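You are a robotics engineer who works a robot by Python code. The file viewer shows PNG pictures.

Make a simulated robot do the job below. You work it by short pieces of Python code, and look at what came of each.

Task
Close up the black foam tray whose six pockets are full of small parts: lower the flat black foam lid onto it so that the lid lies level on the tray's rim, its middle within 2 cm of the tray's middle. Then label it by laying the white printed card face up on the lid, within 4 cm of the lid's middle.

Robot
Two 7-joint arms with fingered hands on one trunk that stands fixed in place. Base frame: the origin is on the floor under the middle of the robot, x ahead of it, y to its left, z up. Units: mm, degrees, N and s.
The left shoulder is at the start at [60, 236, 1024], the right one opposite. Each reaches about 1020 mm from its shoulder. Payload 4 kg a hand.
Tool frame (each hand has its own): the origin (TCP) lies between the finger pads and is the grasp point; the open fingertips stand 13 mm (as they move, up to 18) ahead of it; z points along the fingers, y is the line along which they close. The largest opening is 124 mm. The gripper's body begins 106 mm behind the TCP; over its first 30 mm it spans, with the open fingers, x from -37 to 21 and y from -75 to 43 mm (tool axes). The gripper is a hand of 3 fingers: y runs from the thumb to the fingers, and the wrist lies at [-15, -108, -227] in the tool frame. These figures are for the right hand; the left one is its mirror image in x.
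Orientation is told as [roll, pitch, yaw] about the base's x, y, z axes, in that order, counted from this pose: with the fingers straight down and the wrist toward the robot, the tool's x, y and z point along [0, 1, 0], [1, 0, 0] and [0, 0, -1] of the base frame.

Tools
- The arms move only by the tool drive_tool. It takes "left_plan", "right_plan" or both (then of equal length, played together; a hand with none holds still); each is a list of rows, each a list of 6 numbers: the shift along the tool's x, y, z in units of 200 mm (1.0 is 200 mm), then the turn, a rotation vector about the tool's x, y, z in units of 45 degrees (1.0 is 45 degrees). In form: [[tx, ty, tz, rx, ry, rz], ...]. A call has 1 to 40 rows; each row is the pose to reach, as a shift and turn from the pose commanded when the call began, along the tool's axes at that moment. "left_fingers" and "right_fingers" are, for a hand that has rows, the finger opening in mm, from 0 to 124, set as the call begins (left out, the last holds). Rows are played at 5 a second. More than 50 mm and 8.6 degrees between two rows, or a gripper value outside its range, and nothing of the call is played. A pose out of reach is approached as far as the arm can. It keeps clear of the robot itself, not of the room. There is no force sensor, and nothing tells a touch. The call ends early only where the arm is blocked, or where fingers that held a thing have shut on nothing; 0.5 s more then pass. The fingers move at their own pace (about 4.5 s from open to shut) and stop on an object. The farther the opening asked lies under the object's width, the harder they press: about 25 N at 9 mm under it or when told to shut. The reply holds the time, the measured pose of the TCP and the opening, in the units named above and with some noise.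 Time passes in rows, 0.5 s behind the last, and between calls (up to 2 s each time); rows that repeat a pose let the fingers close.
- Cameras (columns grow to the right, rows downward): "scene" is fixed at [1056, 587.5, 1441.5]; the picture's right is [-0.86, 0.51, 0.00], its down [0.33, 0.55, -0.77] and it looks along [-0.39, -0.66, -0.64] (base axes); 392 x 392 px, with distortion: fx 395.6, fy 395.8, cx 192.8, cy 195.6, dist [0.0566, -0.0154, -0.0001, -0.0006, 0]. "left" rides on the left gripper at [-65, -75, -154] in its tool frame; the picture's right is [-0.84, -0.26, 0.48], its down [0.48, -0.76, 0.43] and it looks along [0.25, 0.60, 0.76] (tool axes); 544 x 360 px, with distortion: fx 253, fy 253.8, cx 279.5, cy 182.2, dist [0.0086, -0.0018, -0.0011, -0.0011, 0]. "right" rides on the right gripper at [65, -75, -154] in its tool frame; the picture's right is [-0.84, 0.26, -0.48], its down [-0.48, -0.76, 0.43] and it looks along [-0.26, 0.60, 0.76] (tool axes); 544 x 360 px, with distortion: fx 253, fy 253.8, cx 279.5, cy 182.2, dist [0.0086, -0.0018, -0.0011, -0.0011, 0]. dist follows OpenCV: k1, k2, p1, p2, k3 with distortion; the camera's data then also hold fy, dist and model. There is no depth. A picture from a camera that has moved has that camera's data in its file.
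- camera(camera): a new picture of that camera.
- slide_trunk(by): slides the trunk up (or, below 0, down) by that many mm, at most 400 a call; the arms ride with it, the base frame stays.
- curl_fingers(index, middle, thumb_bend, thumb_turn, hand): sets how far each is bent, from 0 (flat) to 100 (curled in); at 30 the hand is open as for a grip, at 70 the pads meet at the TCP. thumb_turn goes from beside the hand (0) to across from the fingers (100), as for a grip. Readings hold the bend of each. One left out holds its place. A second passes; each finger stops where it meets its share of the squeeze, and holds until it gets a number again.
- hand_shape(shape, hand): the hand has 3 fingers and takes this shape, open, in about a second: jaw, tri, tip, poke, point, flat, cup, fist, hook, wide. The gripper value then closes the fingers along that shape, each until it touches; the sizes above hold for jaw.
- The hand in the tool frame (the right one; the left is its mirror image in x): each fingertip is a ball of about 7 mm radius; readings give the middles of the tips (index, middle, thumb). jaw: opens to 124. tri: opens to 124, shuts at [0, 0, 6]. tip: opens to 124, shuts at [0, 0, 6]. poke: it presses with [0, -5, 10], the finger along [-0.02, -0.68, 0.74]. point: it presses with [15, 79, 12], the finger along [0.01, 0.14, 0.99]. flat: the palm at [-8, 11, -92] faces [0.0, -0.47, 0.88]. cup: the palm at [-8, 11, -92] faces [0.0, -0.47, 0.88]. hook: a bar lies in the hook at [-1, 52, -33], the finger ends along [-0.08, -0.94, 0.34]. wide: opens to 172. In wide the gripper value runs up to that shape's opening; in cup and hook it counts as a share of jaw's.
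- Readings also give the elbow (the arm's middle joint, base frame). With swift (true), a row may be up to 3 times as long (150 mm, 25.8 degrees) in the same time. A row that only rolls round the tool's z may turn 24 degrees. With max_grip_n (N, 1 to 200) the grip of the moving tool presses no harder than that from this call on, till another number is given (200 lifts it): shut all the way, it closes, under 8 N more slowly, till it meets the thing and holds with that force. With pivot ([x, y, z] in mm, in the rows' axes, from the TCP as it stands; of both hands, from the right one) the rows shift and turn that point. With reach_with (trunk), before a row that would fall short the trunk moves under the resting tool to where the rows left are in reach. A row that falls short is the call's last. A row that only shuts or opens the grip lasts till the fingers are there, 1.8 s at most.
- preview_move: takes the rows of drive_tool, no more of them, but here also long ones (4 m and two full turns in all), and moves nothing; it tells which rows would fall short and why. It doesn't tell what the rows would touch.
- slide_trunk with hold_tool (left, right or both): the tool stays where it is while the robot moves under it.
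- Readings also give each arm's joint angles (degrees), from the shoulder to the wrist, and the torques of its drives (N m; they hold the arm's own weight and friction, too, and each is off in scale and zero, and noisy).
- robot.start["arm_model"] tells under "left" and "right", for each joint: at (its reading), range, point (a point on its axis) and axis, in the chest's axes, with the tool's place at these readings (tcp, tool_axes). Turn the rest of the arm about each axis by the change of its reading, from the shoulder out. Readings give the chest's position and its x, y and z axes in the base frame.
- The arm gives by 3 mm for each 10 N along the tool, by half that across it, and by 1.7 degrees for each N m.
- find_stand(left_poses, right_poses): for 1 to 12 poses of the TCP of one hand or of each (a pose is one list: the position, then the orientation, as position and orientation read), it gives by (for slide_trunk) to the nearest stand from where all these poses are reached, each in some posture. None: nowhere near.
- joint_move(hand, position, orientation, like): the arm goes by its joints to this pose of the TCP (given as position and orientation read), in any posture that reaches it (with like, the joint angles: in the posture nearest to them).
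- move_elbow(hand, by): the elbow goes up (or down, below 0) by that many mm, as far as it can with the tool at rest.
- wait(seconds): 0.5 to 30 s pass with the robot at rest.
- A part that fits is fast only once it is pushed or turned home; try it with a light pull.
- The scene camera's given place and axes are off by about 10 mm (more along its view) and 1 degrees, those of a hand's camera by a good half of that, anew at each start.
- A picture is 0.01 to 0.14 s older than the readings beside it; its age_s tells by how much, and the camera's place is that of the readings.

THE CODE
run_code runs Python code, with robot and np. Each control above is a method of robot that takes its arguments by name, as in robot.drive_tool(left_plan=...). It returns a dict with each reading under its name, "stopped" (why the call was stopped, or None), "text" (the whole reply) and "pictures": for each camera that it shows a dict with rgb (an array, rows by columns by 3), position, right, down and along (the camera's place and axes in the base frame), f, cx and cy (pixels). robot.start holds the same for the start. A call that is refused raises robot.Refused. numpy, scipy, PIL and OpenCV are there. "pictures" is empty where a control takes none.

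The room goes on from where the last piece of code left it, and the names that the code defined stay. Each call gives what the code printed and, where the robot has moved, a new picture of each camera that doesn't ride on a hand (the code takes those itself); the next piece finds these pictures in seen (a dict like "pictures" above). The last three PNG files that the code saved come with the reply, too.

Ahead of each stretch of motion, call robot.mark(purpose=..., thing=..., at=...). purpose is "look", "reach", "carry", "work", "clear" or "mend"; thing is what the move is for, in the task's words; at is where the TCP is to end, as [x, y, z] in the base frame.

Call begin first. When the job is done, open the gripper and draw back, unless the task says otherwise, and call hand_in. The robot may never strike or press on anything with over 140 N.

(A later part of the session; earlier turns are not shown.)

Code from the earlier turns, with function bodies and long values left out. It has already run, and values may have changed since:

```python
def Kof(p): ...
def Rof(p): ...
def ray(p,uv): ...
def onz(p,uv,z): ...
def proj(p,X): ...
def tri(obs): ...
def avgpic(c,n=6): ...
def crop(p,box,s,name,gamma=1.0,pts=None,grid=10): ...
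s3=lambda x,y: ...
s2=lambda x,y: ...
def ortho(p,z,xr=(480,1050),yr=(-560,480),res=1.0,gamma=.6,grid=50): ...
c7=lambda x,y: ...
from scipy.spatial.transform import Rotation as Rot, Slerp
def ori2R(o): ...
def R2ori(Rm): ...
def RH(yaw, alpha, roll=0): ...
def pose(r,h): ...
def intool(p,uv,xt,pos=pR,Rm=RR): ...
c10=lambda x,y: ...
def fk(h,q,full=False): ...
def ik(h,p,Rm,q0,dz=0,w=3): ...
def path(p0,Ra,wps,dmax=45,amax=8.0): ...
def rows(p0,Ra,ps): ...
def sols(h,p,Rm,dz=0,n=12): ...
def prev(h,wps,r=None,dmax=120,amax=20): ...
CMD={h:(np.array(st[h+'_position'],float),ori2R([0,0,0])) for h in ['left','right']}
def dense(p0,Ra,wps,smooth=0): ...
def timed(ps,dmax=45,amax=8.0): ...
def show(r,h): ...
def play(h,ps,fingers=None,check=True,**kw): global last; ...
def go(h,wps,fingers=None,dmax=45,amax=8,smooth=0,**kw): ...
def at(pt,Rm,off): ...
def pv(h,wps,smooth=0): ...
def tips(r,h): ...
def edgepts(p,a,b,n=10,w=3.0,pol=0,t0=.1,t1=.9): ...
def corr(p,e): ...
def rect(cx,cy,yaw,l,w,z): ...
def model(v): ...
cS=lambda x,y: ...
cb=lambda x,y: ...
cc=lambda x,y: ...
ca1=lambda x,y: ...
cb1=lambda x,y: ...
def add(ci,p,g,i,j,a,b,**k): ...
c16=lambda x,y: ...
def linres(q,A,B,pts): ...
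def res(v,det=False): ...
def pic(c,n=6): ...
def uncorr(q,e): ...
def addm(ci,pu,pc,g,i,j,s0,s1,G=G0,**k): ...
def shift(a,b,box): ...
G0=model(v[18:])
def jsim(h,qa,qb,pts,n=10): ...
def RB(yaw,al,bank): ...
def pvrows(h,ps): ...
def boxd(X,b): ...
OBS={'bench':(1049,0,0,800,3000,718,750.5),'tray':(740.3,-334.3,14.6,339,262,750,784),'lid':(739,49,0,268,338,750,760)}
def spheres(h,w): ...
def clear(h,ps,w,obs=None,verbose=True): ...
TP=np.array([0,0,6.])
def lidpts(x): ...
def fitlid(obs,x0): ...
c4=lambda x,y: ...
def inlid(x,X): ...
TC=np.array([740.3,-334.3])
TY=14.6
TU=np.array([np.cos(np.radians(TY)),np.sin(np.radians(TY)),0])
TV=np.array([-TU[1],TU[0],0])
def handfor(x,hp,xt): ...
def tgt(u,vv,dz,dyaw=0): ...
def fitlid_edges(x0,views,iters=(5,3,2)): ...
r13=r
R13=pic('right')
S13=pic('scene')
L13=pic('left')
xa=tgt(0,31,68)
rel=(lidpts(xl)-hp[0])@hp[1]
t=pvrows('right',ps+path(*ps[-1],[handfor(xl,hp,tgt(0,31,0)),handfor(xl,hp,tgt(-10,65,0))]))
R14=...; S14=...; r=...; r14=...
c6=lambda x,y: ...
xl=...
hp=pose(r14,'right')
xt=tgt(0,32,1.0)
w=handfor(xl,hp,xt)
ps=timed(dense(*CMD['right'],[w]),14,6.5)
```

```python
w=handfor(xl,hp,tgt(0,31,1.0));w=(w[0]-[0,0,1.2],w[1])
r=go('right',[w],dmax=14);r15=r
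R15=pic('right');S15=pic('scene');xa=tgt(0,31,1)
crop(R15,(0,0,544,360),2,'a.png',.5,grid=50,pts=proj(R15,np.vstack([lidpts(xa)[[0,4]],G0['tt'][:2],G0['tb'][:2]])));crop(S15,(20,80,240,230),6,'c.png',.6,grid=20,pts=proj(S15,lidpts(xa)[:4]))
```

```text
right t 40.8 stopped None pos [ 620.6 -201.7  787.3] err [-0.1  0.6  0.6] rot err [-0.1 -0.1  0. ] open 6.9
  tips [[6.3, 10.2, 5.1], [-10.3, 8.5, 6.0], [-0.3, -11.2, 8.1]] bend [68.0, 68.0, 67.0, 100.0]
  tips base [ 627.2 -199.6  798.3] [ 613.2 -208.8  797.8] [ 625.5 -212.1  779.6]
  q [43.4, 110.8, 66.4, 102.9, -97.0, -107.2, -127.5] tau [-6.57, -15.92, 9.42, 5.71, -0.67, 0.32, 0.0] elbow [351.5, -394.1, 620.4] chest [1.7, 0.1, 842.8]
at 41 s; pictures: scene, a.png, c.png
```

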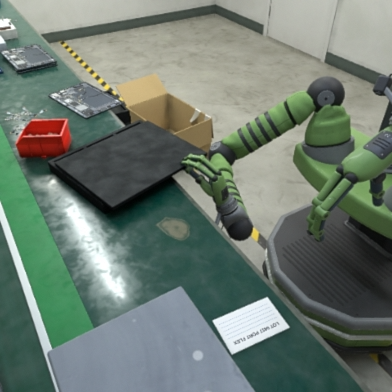

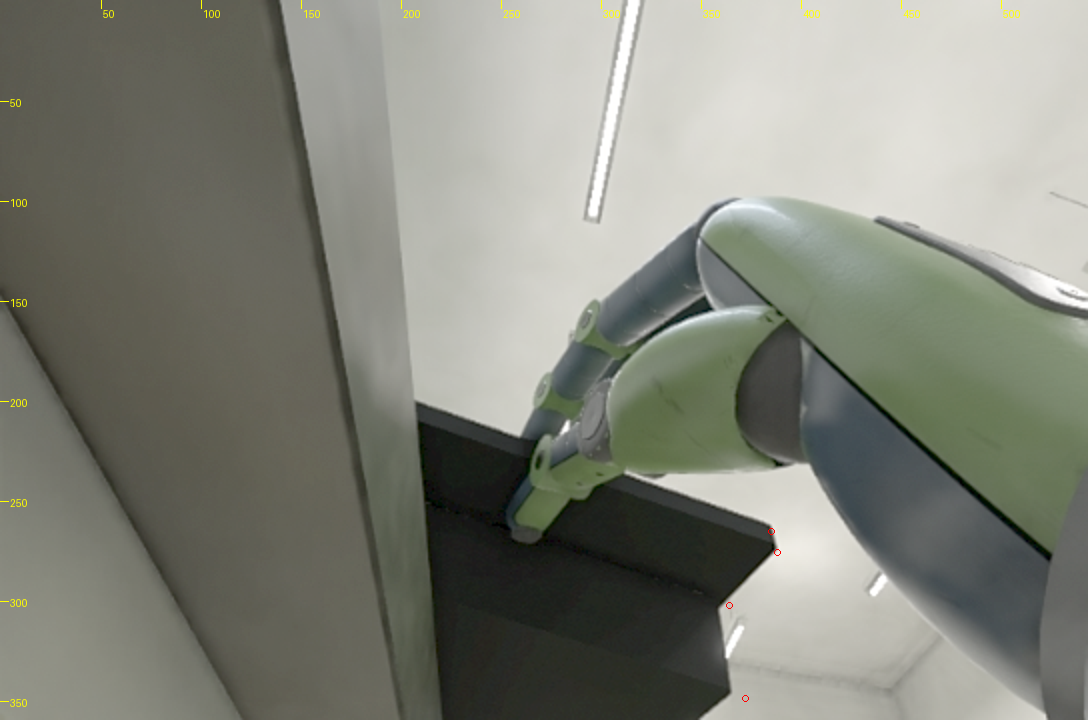

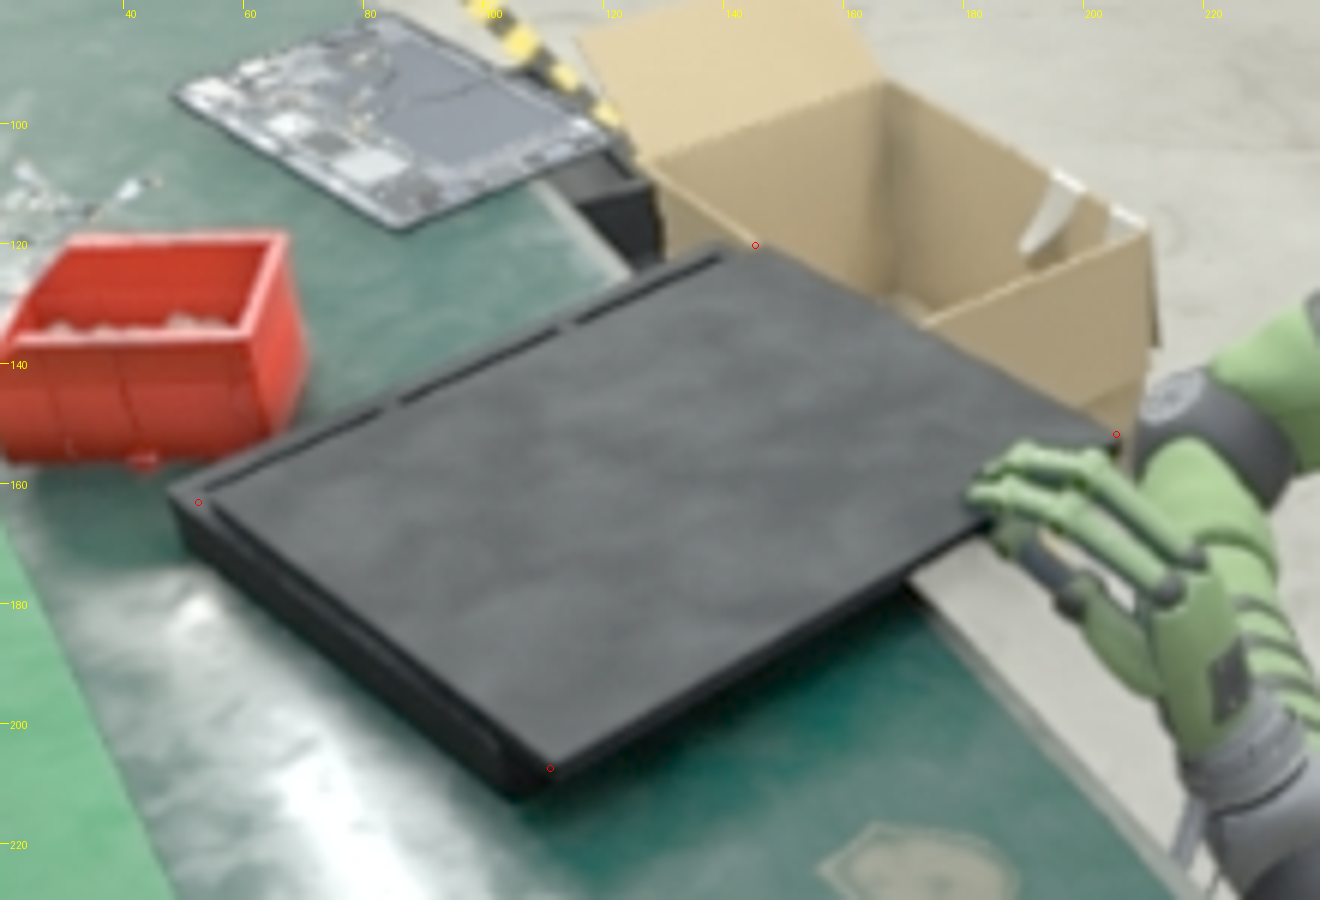

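```python
def uv(X): d=np.array(X)[:2]-TC;return np.array([d@TU[:2],d@TV[:2]])
def TW(u,vv,z): return np.r_[TC,z]+u*TU+vv*TV
xl=fitlid([(S15,0,c6(1121,436)),(S15,1,c6(556,769)),(S15,2,c6(211,497)),(S15,3,c6(760,240)),(R15,0,s2(771,526)),(R15,4,s2(777,549))],xa);print(uv(xl))
print('tray corner',uv(onz(R15,s2(719,607),784)),uv(onz(R15,s2(731,692),750.5)),'lid corner',uv(onz(R15,s2(777,549),784)))
robot.mark(purpose='clear',thing='black foam lid',at=[float(a) for a in CMD['right'][0]+42*TV])
r=play('right',[CMD['right']],fingers=26)
TH=np.array(r['right_fingertips'][2])
back=(CMD['right'][0]+44*TV-2*TU,CMD['right'][1])
Rp=RH(-35,0)
prep=at(TW(-27,31+134+7+12,788.3),Rp,TH)
ps=timed(dense(*CMD['right'],[back,prep],4),20,8)
OBS['lid']=(xl[0],xl[1],xl[5],268,338,784,793.5)
clear('right',ps[2:],26);print([ (uv(p+Rm@TH).round().tolist(),round((p+Rm@TH)[2])) for p,Rm in ps])
clear('right',[at(TW(-22,141,788.3),Rp,TH)],26);print(pvrows('right',ps))
```

```text
[ 731.2 -305.5  794.7   -0.7   -0.3  -75.9] [-0.4 -0.5 -1.2  0.1 -1.6  0.6 -0.1 -0.2  0.4  0.4  0.5 -0.5]
[[ 534.8 -216.7  786.5]
 [ 862.1 -134.5  782.6]
 [ 927.4 -394.4  784.1]
 [ 600.1 -476.6  788. ]]
[-1.5 30.2]
tray corner [-167.   127.2] [-163.8  131. ] lid corner [-166.9  167.4]
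right t 42.1 stopped None pos [ 620.1 -202.   787.5] err [-0.6  0.3  0.8] rot err [-0.2 -0.   0. ] open 26.4
  tips [[7.7, 19.7, 4.5], [-9.3, 19.9, 4.8], [0.2, -21.3, 7.6]] bend [62.0, 62.0, 61.0, 100.0]
  tips base [ 626.4 -195.7  807.2] [ 611.6 -203.9  808.2] [ 626.5 -215.   770.1]
  q [43.5, 110.8, 66.3, 103.1, -97.0, -107.1, -127.6] tau [-6.66, -16.16, 9.17, 5.05, -0.6, 0.3, 0.01] elbow [348.7, -393.5, 617.2] chest [1.6, 0.1, 842.8]
{'wrist': (124, 'bench', 2), 'flange': (80, 'bench', 0), 'cam': (45, 'bench', 2), 'palm': (63, 'bench', 2), 'thMCP': (26, 'bench', 4), 'thIP': (14, 'bench', 3), 'th': (13, 'lid', 4), 'ix': (35, 'lid', 1), 'mi': (30, 'lid', 1)}
[([-80.0, 153.0], 769), ([-81.0, 171.0], 769), ([-78.0, 187.0], 770), ([-65.0, 186.0], 775), ([-53.0, 186.0], 779), ([-41.0, 185.0], 783), ([-32.0, 184.0], 786), ([-27.0, 184.0], 788)]
{'wrist': (112, 'bench', 0), 'flange': (69, 'bench', 0), 'cam': (38, 'bench', 0), 'palm': (43, 'lid', 0), 'thMCP': (14, 'lid', 0), 'thIP': (-9, 'lid', 0), 'th': (-12, 'lid', 0), 'ix': (29, 'lid', 0), 'mi': (29, 'lid', 0)}
every row is in reach
at 42 s; pictures: scene
```

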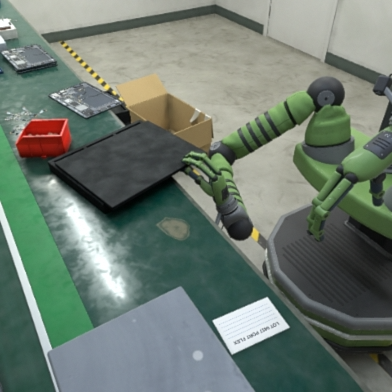

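```python
prep=at(TW(-11,185,787.8),Rp,TH);home=at(TW(-10,141.5,787.8),Rp,TH)
ps=timed(dense(*CMD['right'],[back,prep],4),20,8)+timed(dense(*prep,[home]),9)
print([ (uv(p+Rm@TH).round().tolist(),round((p+Rm@TH)[2])) for p,Rm in ps])
robot.mark(purpose='work',thing='black foam lid',at=[float(a) for a in home[0]])
r=play('right',ps);r16=r;print(uv(tips(r,'right')[2]))
R16=pic('right');S16=pic('scene');xa=tgt(0,0,0)
crop(R16,(0,0,544,360),2,'a.png',.5,grid=50,pts=proj(R16,np.vstack([lidpts(xa)[[0,4,1,5]],G0['tt'][1:3],G0['tb'][1:3]])));crop(S16,(20,80,240,230),6,'c.png',.6,grid=20,pts=proj(S16,lidpts(xa)[:4]))
```

```text
[([-80.0, 153.0], 769), ([-81.0, 171.0], 769), ([-77.0, 187.0], 770), ([-61.0, 187.0], 774), ([-45.0, 186.0], 778), ([-29.0, 186.0], 783), ([-17.0, 185.0], 786), ([-11.0, 185.0], 788), ([-11.0, 181.0], 788), ([-11.0, 174.0], 788), ([-11.0, 166.0], 788), ([-10.0, 158.0], 788), ([-10.0, 151.0], 788), ([-10.0, 145.0], 788), ([-10.0, 142.0], 788)]
right t 45.4 stopped None pos [ 689.7 -195.6  810.5] err [1.1 0.1 1.4] rot err [ 0.1  0.2 -0. ] open 25.8
  tips [[7.7, 19.7, 4.5], [-9.3, 19.9, 4.8], [0.2, -21.3, 7.6]] bend [62.0, 62.0, 61.0, 100.0]
  tips base [ 697.8 -191.9  830.2] [ 688.4 -206.   830.4] [ 696.  -199.8  789.2]
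  q [45.4, 107.2, 74.3, 115.1, -68.2, -96.0, -111.1] tau [-5.73, -16.87, 10.0, 4.66, -0.82, 0.31, 0.07] elbow [351.0, -420.8, 641.3] chest [1.6, 0.1, 842.6]
[ -8.9 141.4]
at 45 s; pictures: scene, a.png, c.png
```

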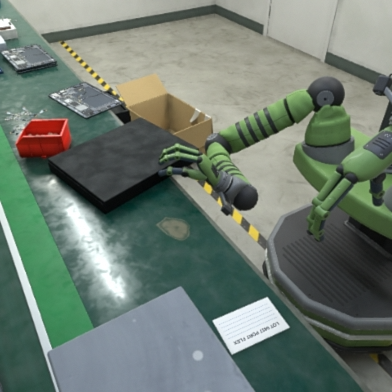

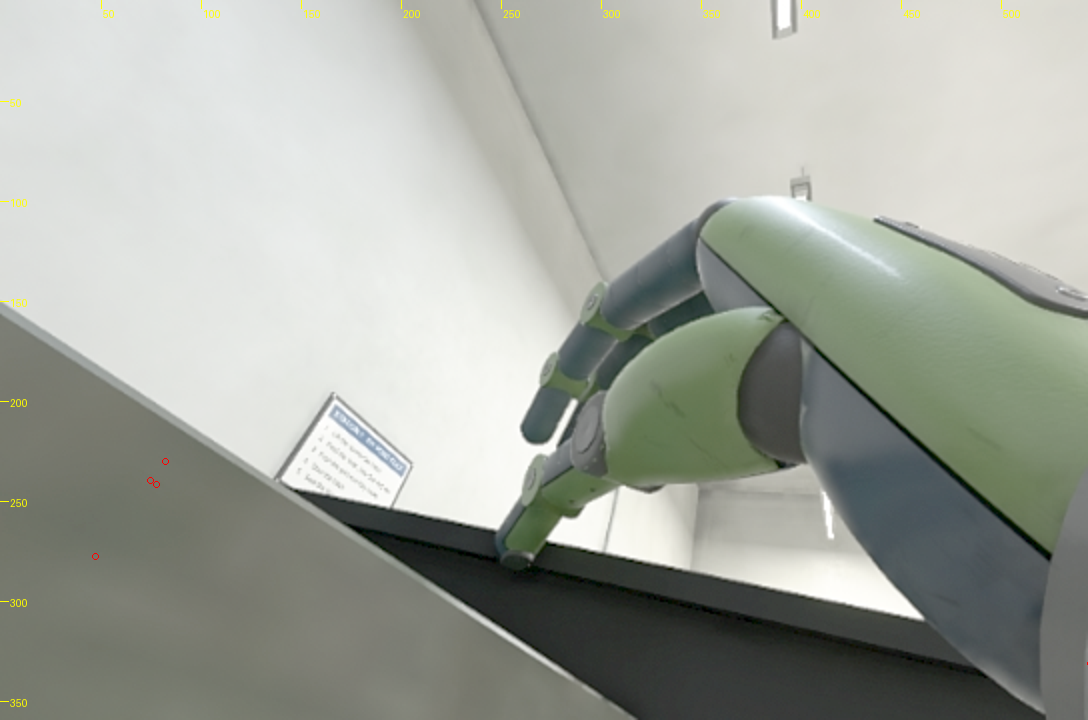

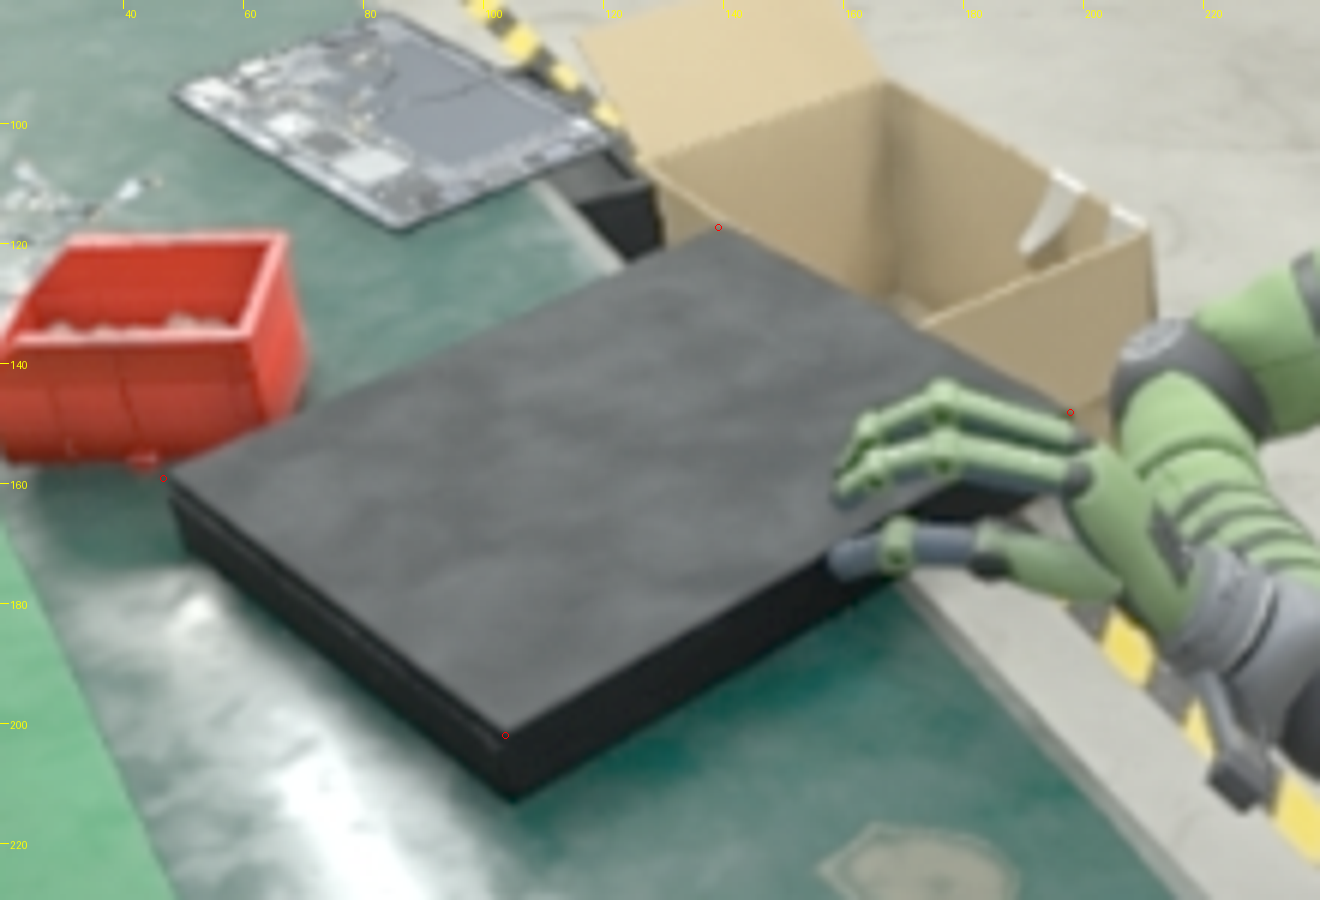

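```python
xl=fitlid([(S16,1,c6(510,734)),(S16,2,c6(169,474)),(S16,3,c6(724,226))],xa);print(uv(xl))
for q in[(510,734),(169,474),(724,226)]: print(uv(onz(S16,c6(*q),793.5)))
OBS['lid']=(TC[0],TC[1],TY,338,268,784,793.5)
FL=np.array([0,57.3,5.2]);CY=-5.6;cd=np.array([np.cos(np.radians(CY)),np.sin(np.radians(CY)),0]);CC=np.array([748.8,276.6,751])
Rd=RH(-5,72);d0=CC-22*cd;d0[2]=755.3;d1=d0+[-68,0,0]
pl=timed(dense(*CMD['left'],[at(d0+[0,0,22],Rd,FL)]))+[at(d0+[0,0,10],Rd,FL),at(d0+[0,0,3],Rd,FL),at(d0,Rd,FL)]
clear('left',pl,100)
Rc_=RH(3,-21);gc=at([628,281.5,751],Rc_,TP);prec=at([596,280,751],Rc_,TP)
place=[([628,281,860],Rc_),([700,-60,900],RH(-45,5)),([722,-296,880],RH(-66,14)),([722,-296,857],RH(-66,14)),([700,-250,825],RH(-66,25))]
for yw in[-30,-15,0,15]:
    p2=timed(dense(*at(d1,Rd,FL),[at(d1+[0,0,18],Rd,FL),([590,280,758],RH(yw,30)),prec],8))
    print(yw,len(pl),len(p2),pvrows('left',pl[:-3]+[pl[-1],at(d1,Rd,FL)]+p2+path(*p2[-1],[gc]+place,150,25)))
pr=timed(dense(*CMD['right'],[(CMD['right'][0]+[-30,22,12],Rp),([580,-250,930],RH(-15,25)),([560,-390,970],RH(5,55))],10))
clear('right',pr[1:],60);print(len(pr),pvrows('right',pr))
def campose(p0,hp0,hp1):
    D=hp1[1]@hp0[1].T;q=dict(p0);q['position']=hp1[0]+D@(p0['position']-hp0[0])
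    for k in['right','down','along']: q[k]=D@p0[k]
    return q
print(proj(campose(R16,pose(r16,'right'),pr[-1]),np.vstack([lidpts(xa)[:4],xa[:3]])))
```

```text
[ 737.4 -334.9  792.8    0.1   -0.3  -75.6] [-0. -0.  0. -0.  0.  0.]
[[ 540.7 -247.2  782.3]
 [ 867.6 -163.2  783. ]
 [ 934.3 -422.7  784.6]
 [ 607.4 -506.7  783.9]]
[-2.9  0.1]
[166.9 134.7]
[ 165.1 -135.2]
[-171.8 -132.9]
{'wrist': (174, 'bench', 9), 'flange': (120, 'bench', 9), 'cam': (136, 'bench', 9), 'palm': (76, 'bench', 9), 'thMCP': (33, 'bench', 9), 'thIP': (21, 'bench', 8), 'th': (24, 'bench', 6), 'ix': (-2, 'bench', 9), 'mi': (-2, 'bench', 9)}
-30 10 15 left hand would fall short: row 31, 32 (row 31: the arm would meet the other arm; short by 15.0 mm and 1.0 degrees; another posture of the arm reaches the last pose; with
-15 10 14 left hand would fall short: row 30, 31 (row 30: the arm would meet the other arm; short by 15.0 mm and 1.0 degrees; another posture of the arm reaches the last pose; with
0 10 14 left hand would fall short: row 15, 16, 30, 31 (row 15: joint 4 at its end (1 is at the shoulder); short by 3.0 mm and 6.0 degrees; another posture of the arm reaches the
15 10 14 left hand would fall short: row 15, 16, 17, 18, 19, 30, 31 (row 15: joint 4 at its end (1 is at the shoulder); short by 5.0 mm and 9.0 degrees; another posture of the arm
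{'wrist': (142, 'lid', 1), 'flange': (108, 'lid', 1), 'cam': (89, 'bench', 0), 'palm': (94, 'lid', 0), 'thMCP': (64, 'lid', 0), 'thIP': (36, 'lid', 0), 'th': (24, 'lid', 0), 'ix': (84, 'lid', 0), 'mi': (81, 'lid', 0)}
11 right hand would fall short: row 6, 7, 8 (row 6: joint 4 at its end (1 is at the shoulder); short by 32.0 mm and 8.0 degrees; another posture of the arm reaches the last 
[[-22.8 331.4]
 [126.7 159.9]
 [248.2 213.2]
 [274.3 374. ]
 [183.3 241.6]]
at 45 s; pictures: scene
```

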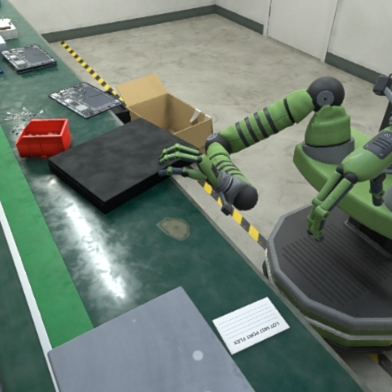

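```python
pr=timed(dense(*CMD['right'],[(CMD['right'][0]+[-28,22,14],Rp),([630,-270,925],RH(-15,25)),([590,-450,985],RH(5,55))],10))
clear('right',pr[1:],60);print(len(pr),pvrows('right',pr))
Rd=RH(-8,72)
pl=timed(dense(*CMD['left'],[at(d0+[0,0,22],Rd,FL)]),38)+[at(d0+[0,0,10],Rd,FL),at(d0+[0,0,3],Rd,FL),at(d0,Rd,FL)]
n=max(len(pl),len(pr));print(len(pl));pl+=[pl[-1]]*(n-len(pl));pr+=[pr[-1]]*(n-len(pr))
kw=dict(left_plan=rows(*CMD['left'],pl),right_plan=rows(*CMD['right'],pr))
t=robot.preview_move(**kw)['text'];print(t)
if 'every row' in t:
    robot.mark(purpose='reach',thing='white printed card',at=[float(a) for a in pl[-1][0]])
    r=robot.drive_tool(**kw,left_fingers=100,right_fingers=80);CMD['left']=pl[-1];CMD['right']=pr[-1];show(r,'right');show(r,'left');r17=r
    R17=pic('right');S17=pic('scene');L17=pic('left')
    crop(R17,(0,0,544,360),2,'a.png',.6,grid=50);crop(L17,(0,0,544,360),2,'b.png',.8,grid=50,pts=proj(L17,G0['c']));crop(S17,(0,0,392,392),3,'c.png',.7,grid=50)
```

```text
{'wrist': (119, 'lid', 1), 'flange': (89, 'lid', 1), 'cam': (80, 'bench', 0), 'palm': (84, 'lid', 1), 'thMCP': (54, 'lid', 1), 'thIP': (29, 'lid', 0), 'th': (18, 'lid', 0), 'ix': (84, 'lid', 0), 'mi': (81, 'lid', 0)}
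11 every row is in reach
11
every row is in reach
left fingertips at the last pose, as now bent (base frame): [[735.0, 269.0, 760.0], [738.0, 286.0, 760.0], [606.0, 296.0, 721.0]]
right fingertips at the last pose, as now bent (base frame): [[607.0, -442.0, 994.0], [609.0, -458.0, 994.0], [576.0, -451.0, 968.0]]
right t 48.8 stopped None pos [ 588.  -451.8  985.6] err [-2.  -1.8  0.6] rot err [-0.  -0.2  0.2] open 82.4
  tips [[7.7, 47.1, 6.1], [-9.5, 46.4, 4.8], [0.4, -48.2, 5.1]] bend [44.0, 44.0, 43.0, 100.0]
  tips base [ 629.3 -440.7 1007.6] [ 629.4 -457.9 1008.3] [ 551.5 -454.4  953.8]
  q [83.8, 70.6, 131.3, 115.1, 75.9, -64.9, -151.7] tau [-3.29, -20.05, 9.22, -1.34, -0.52, 0.93, 0.16] elbow [129.3, -626.9, 867.3] chest [-0.4, -0.9, 844.2]
left t 48.8 stopped None pos [671.3 285.7 747.2] err [-0.  -0.9  4.7] rot err [-0.6 -0.  -0.2] open 97.6
  tips [[-8.5, 57.5, 5.1], [9.3, 56.7, 3.0], [-0.4, -57.7, 3.5]] bend [38.0, 38.0, 37.0, 99.0]
  tips base [725.7 269.7 760.7] [726.8 287.5 762.4] [618.2 292.6 725.5]
  q [-27.0, 24.3, -40.9, 119.3, -41.4, -20.1, 25.6] tau [-5.97, -10.03, 0.05, -5.15, 0.29, -0.62, 0.12] elbow [243.0, 294.7, 1193.9] chest [-0.4, -0.9, 844.2]
at 49 s; pictures: scene, a.png, b.png, c.png
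```

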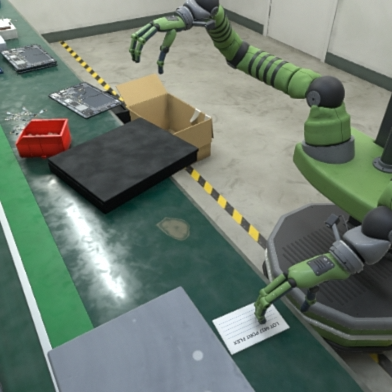

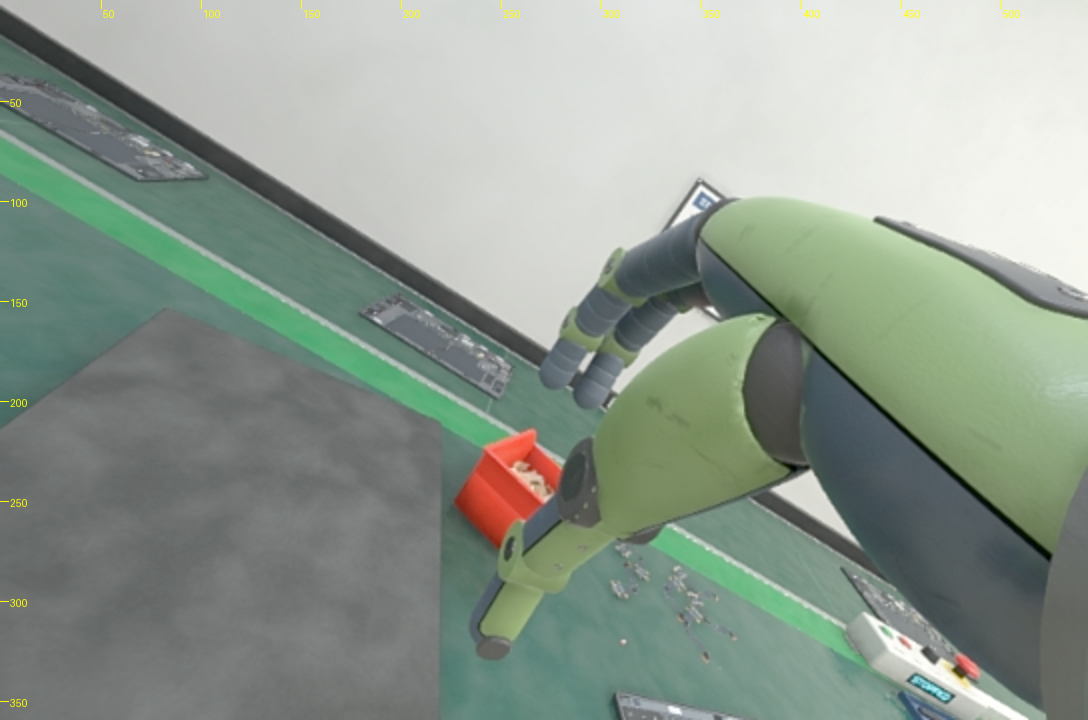

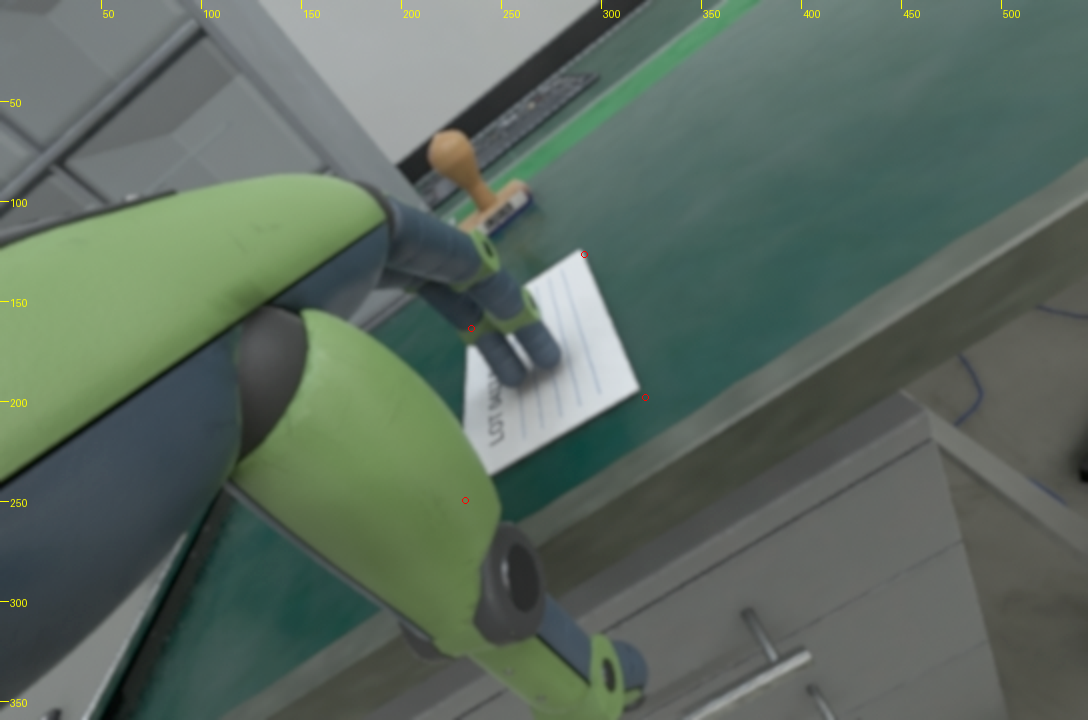

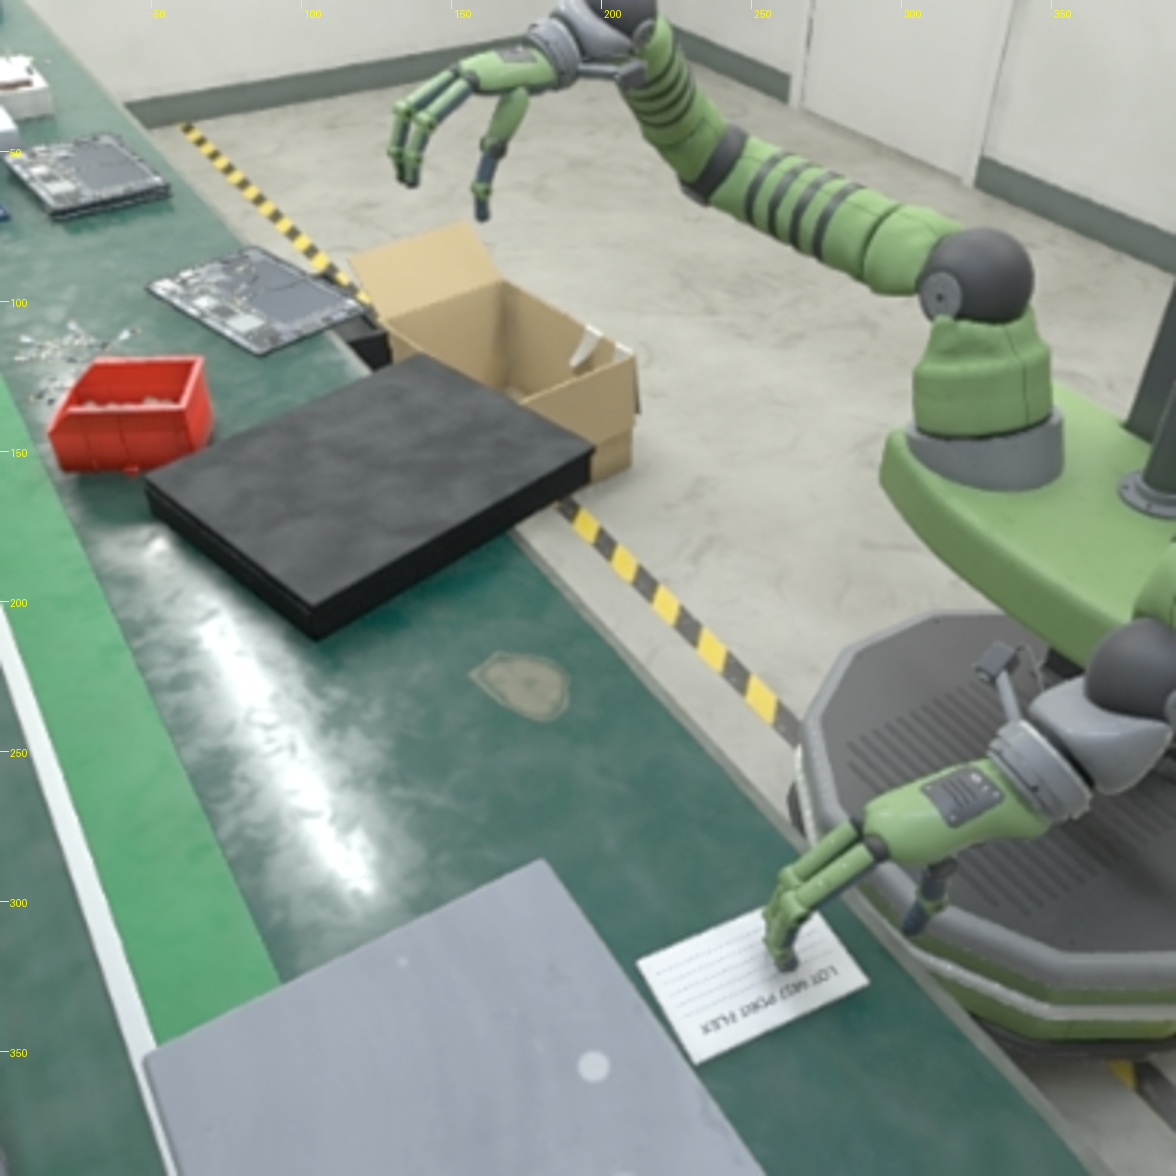

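```python
pa_=CMD['left'][0]
w=(pa_+[-66,0,1.5],Rd)
robot.mark(purpose='work',thing='white printed card',at=[float(a) for a in w[0]])
r=go('left',[(pa_+[-6,0,1.5],Rd),w],dmax=12);r18=r
S18=pic('scene');L18=pic('left')
crop(L18,(180,90,400,290),5,'b.png',.8,pts=proj(L18,G0['c']+[-66,0,0]));ortho(S18,752,xr=(560,850),yr=(150,400),res=.3).save('c.png')
```

```text
left t 50.7 stopped None pos [604.5 285.8 745.4] err [-0.8 -0.8  1.4] rot err [-0.2 -0.2 -0.1] open 97.5
  tips [[-8.5, 57.5, 5.1], [9.2, 55.6, 5.2], [-0.4, -57.7, 3.5]] bend [38.0, 38.0, 37.0, 99.0]
  tips base [659.  269.6 758.5] [659.7 287.4 757.8] [551.2 292.8 724.1]
  q [-34.4, 17.2, -48.1, 130.4, -34.7, -22.1, 15.4] tau [-4.22, -8.27, 0.54, -5.45, 0.21, -0.77, 0.19] elbow [195.9, 310.2, 1212.8] chest [-0.3, -0.9, 844.1]
at 51 s; pictures: scene, b.png, c.png
```

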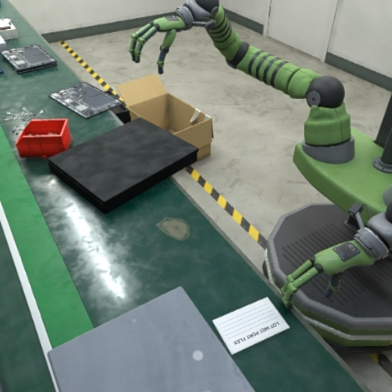

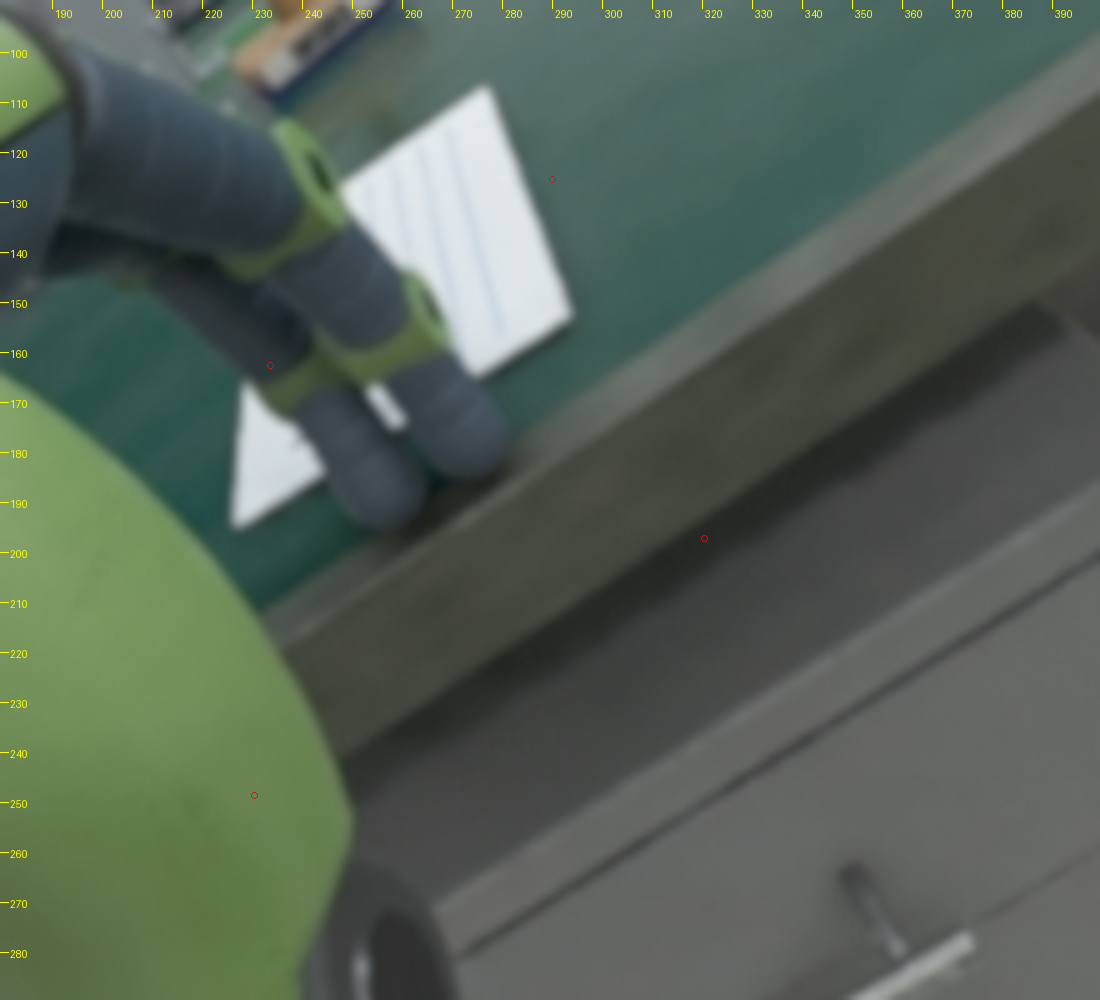

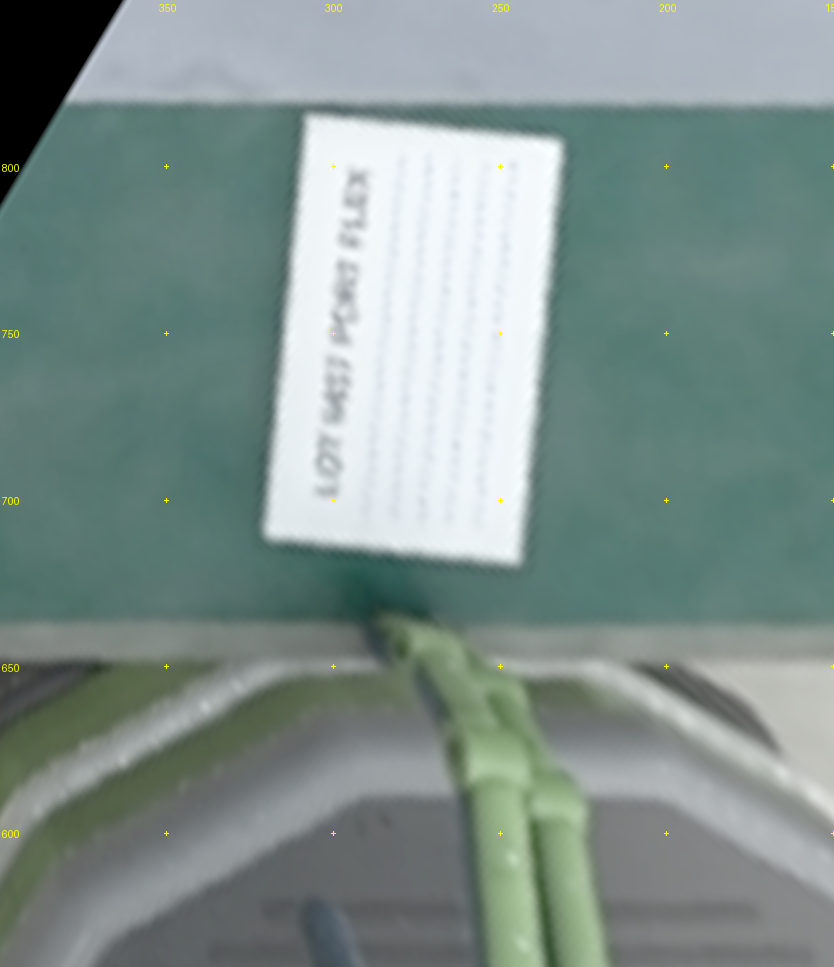

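```python
FL=np.array([0.3,56.6,5.15])
Rh=RH(-5.6,96);fe=CC+64*cd
h0=fe+13*cd;h0[2]=756.0
ps=timed(dense(*CMD['left'],[at([664,278,785],RH(-7,78),FL),at([735,276,800],RH(-6,92),FL),at(h0+[-6,0,28],Rh,FL),at(h0+[0,0,8],Rh,FL)],6),40)+[at(h0+[0,0,2],Rh,FL),at(h0,Rh,FL)]
for p,Rm in ps: print(p+Rm@FL,p+Rm@[0,-57.7,3.5])
print(pvrows('left',ps))
robot.mark(purpose='mend',thing='white printed card',at=[float(a) for a in ps[-1][0]])
r=play('left',ps);r19=r
S19=pic('scene');L19=pic('left')
crop(L19,(180,110,400,310),5,'b.png',.8,pts=proj(L19,G0['c']+[0,0,2]));crop(S19,(190,270,310,370),9,'c.png',.8)
```

```text
[662.7 278.5 771.8] [552.7 292.6 744.3]
[686.7 277.3 789.7] [573.9 290.2 776.2]
[720.8 276.4 796.8] [607.1 288.4 796.6]
[756.6 274.2 795.9] [643.1 285.7 803.5]
[792.7 271.3 789. ] [679.4 282.3 800.1]
[819.1 269.3 777.3] [706.1 280.1 790.7]
[825.4 269.1 764. ] [712.4 279.9 777.6]
[825.4 269.1 758. ] [712.4 279.9 771.6]
[825.4 269.1 756. ] [712.4 279.9 769.6]
every row is in reach
left t 53.5 stopped None pos [769.6 272.3 769. ] err [-0.3 -1.9  2. ] rot err [-0.1 -0.  -0. ] open 96.9
  tips [[-8.3, 55.8, 4.7], [9.0, 57.5, 4.2], [-0.4, -57.7, 3.5]] bend [38.0, 38.0, 37.0, 99.0]
  tips base [823.5 258.7 758.6] [827.  275.7 758.9] [712.1 277.5 771.4]
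  q [3.3, 37.2, 4.9, 77.5, -29.3, 36.5, 7.9] tau [-7.82, -21.23, 3.43, -6.81, 0.07, -0.87, 0.15] elbow [332.7, 349.3, 1117.0] chest [1.6, -1.1, 842.4]
at 54 s; pictures: scene, b.png, c.png
```

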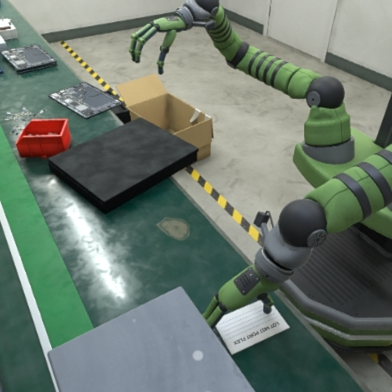

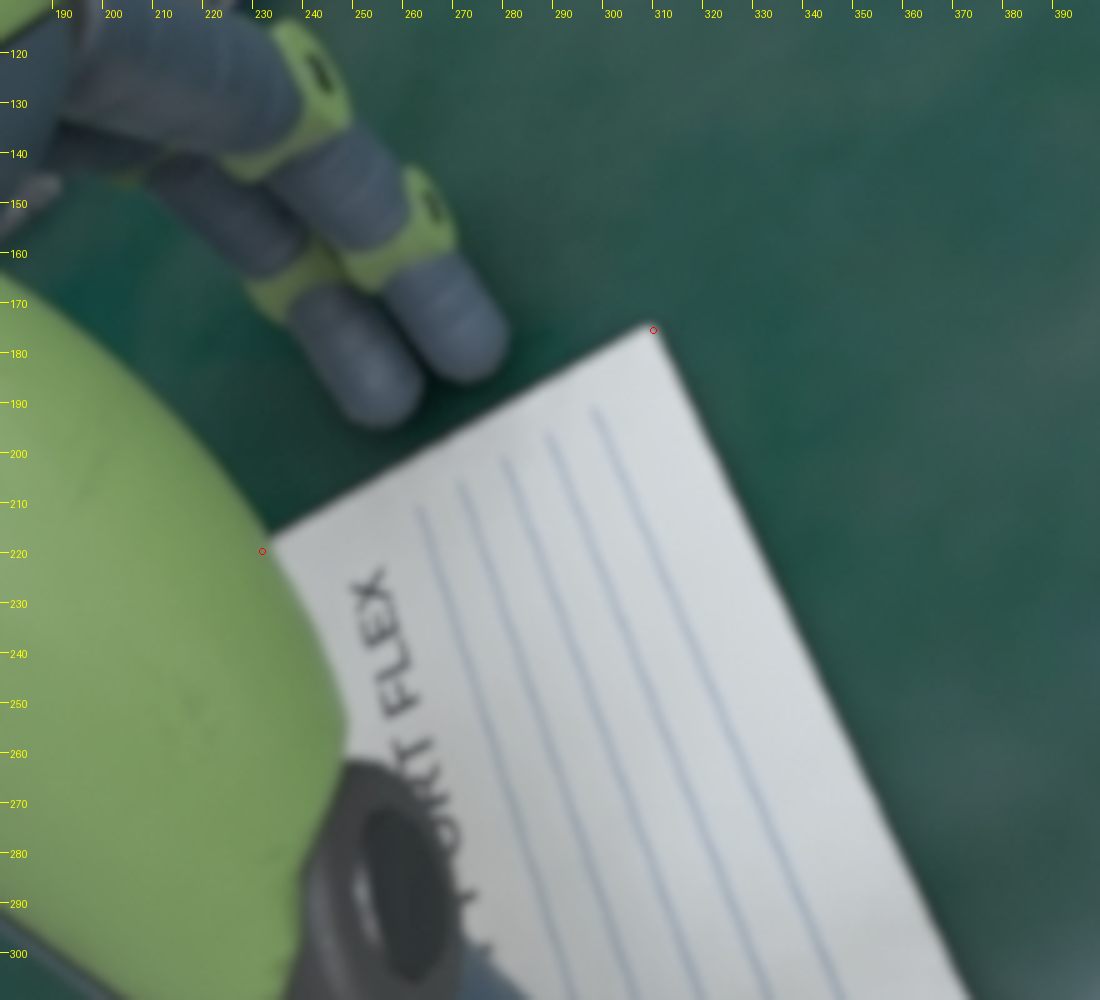

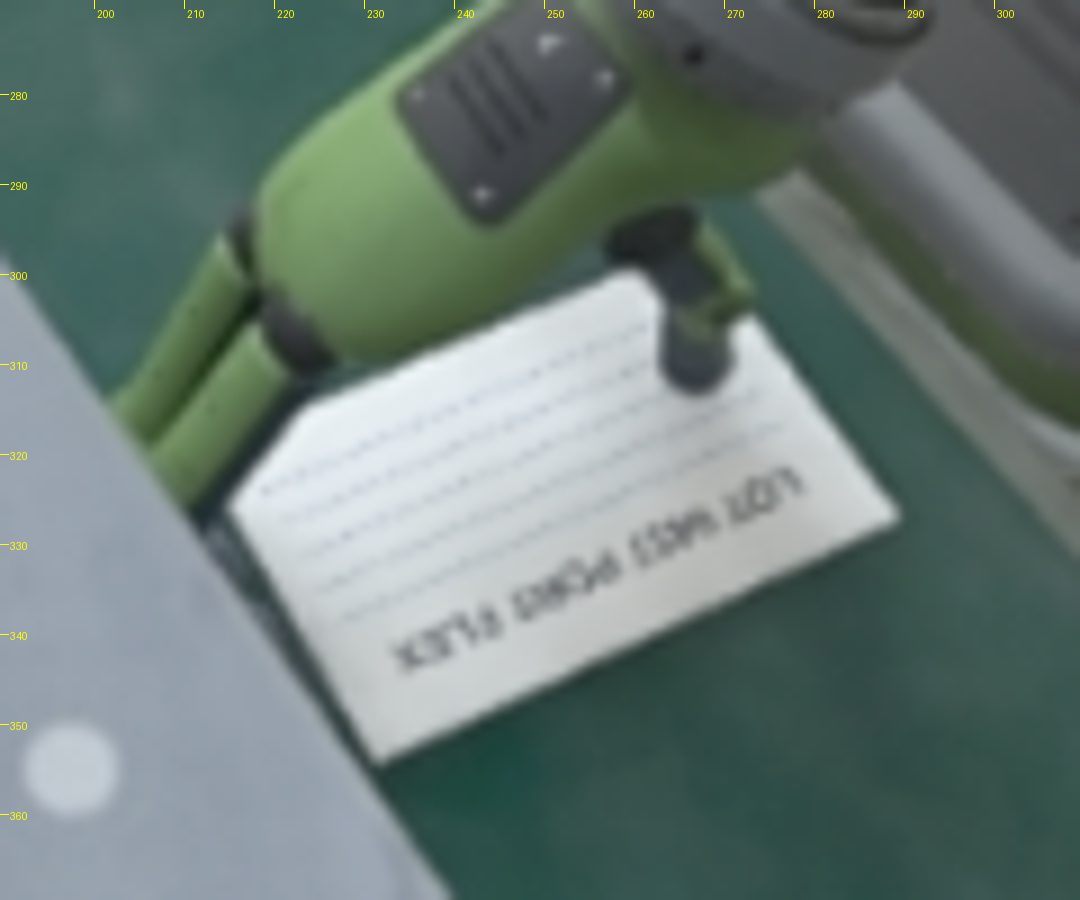

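```python
w=(CMD['left'][0]-78*cd+[0,1,-0.3],Rh)
robot.mark(purpose='work',thing='white printed card',at=[float(a) for a in w[0]])
r=go('left',[w],dmax=12);r20=r
S20=pic('scene');L20=pic('left')
crop(L20,(180,110,420,360),4,'b.png',.8,pts=proj(L20,G0['c']+[0,0,2]-70*cd));ortho(S20,753,xr=(560,850),yr=(150,400),res=.3).save('c.png')
```

```text
left t 55.6 stopped None pos [693.2 283.  768.3] err [0.9 0.2 1.6] rot err [-0.5 -0.   0. ] open 97.8
  tips [[-7.8, 58.3, 5.0], [8.6, 56.9, 5.0], [-0.4, -57.7, 3.5]] bend [37.0, 38.0, 37.0, 99.0]
  tips base [749.7 269.6 757.7] [749.9 286.1 757.9] [635.7 288.2 770.3]
  q [2.9, 26.2, 2.3, 95.6, -31.1, 28.9, 11.2] tau [-5.67, -17.24, 2.72, -5.44, 0.23, -0.03, 0.07] elbow [270.6, 362.2, 1156.9] chest [1.5, -1.1, 842.4]
at 56 s; pictures: scene, b.png, c.png
```

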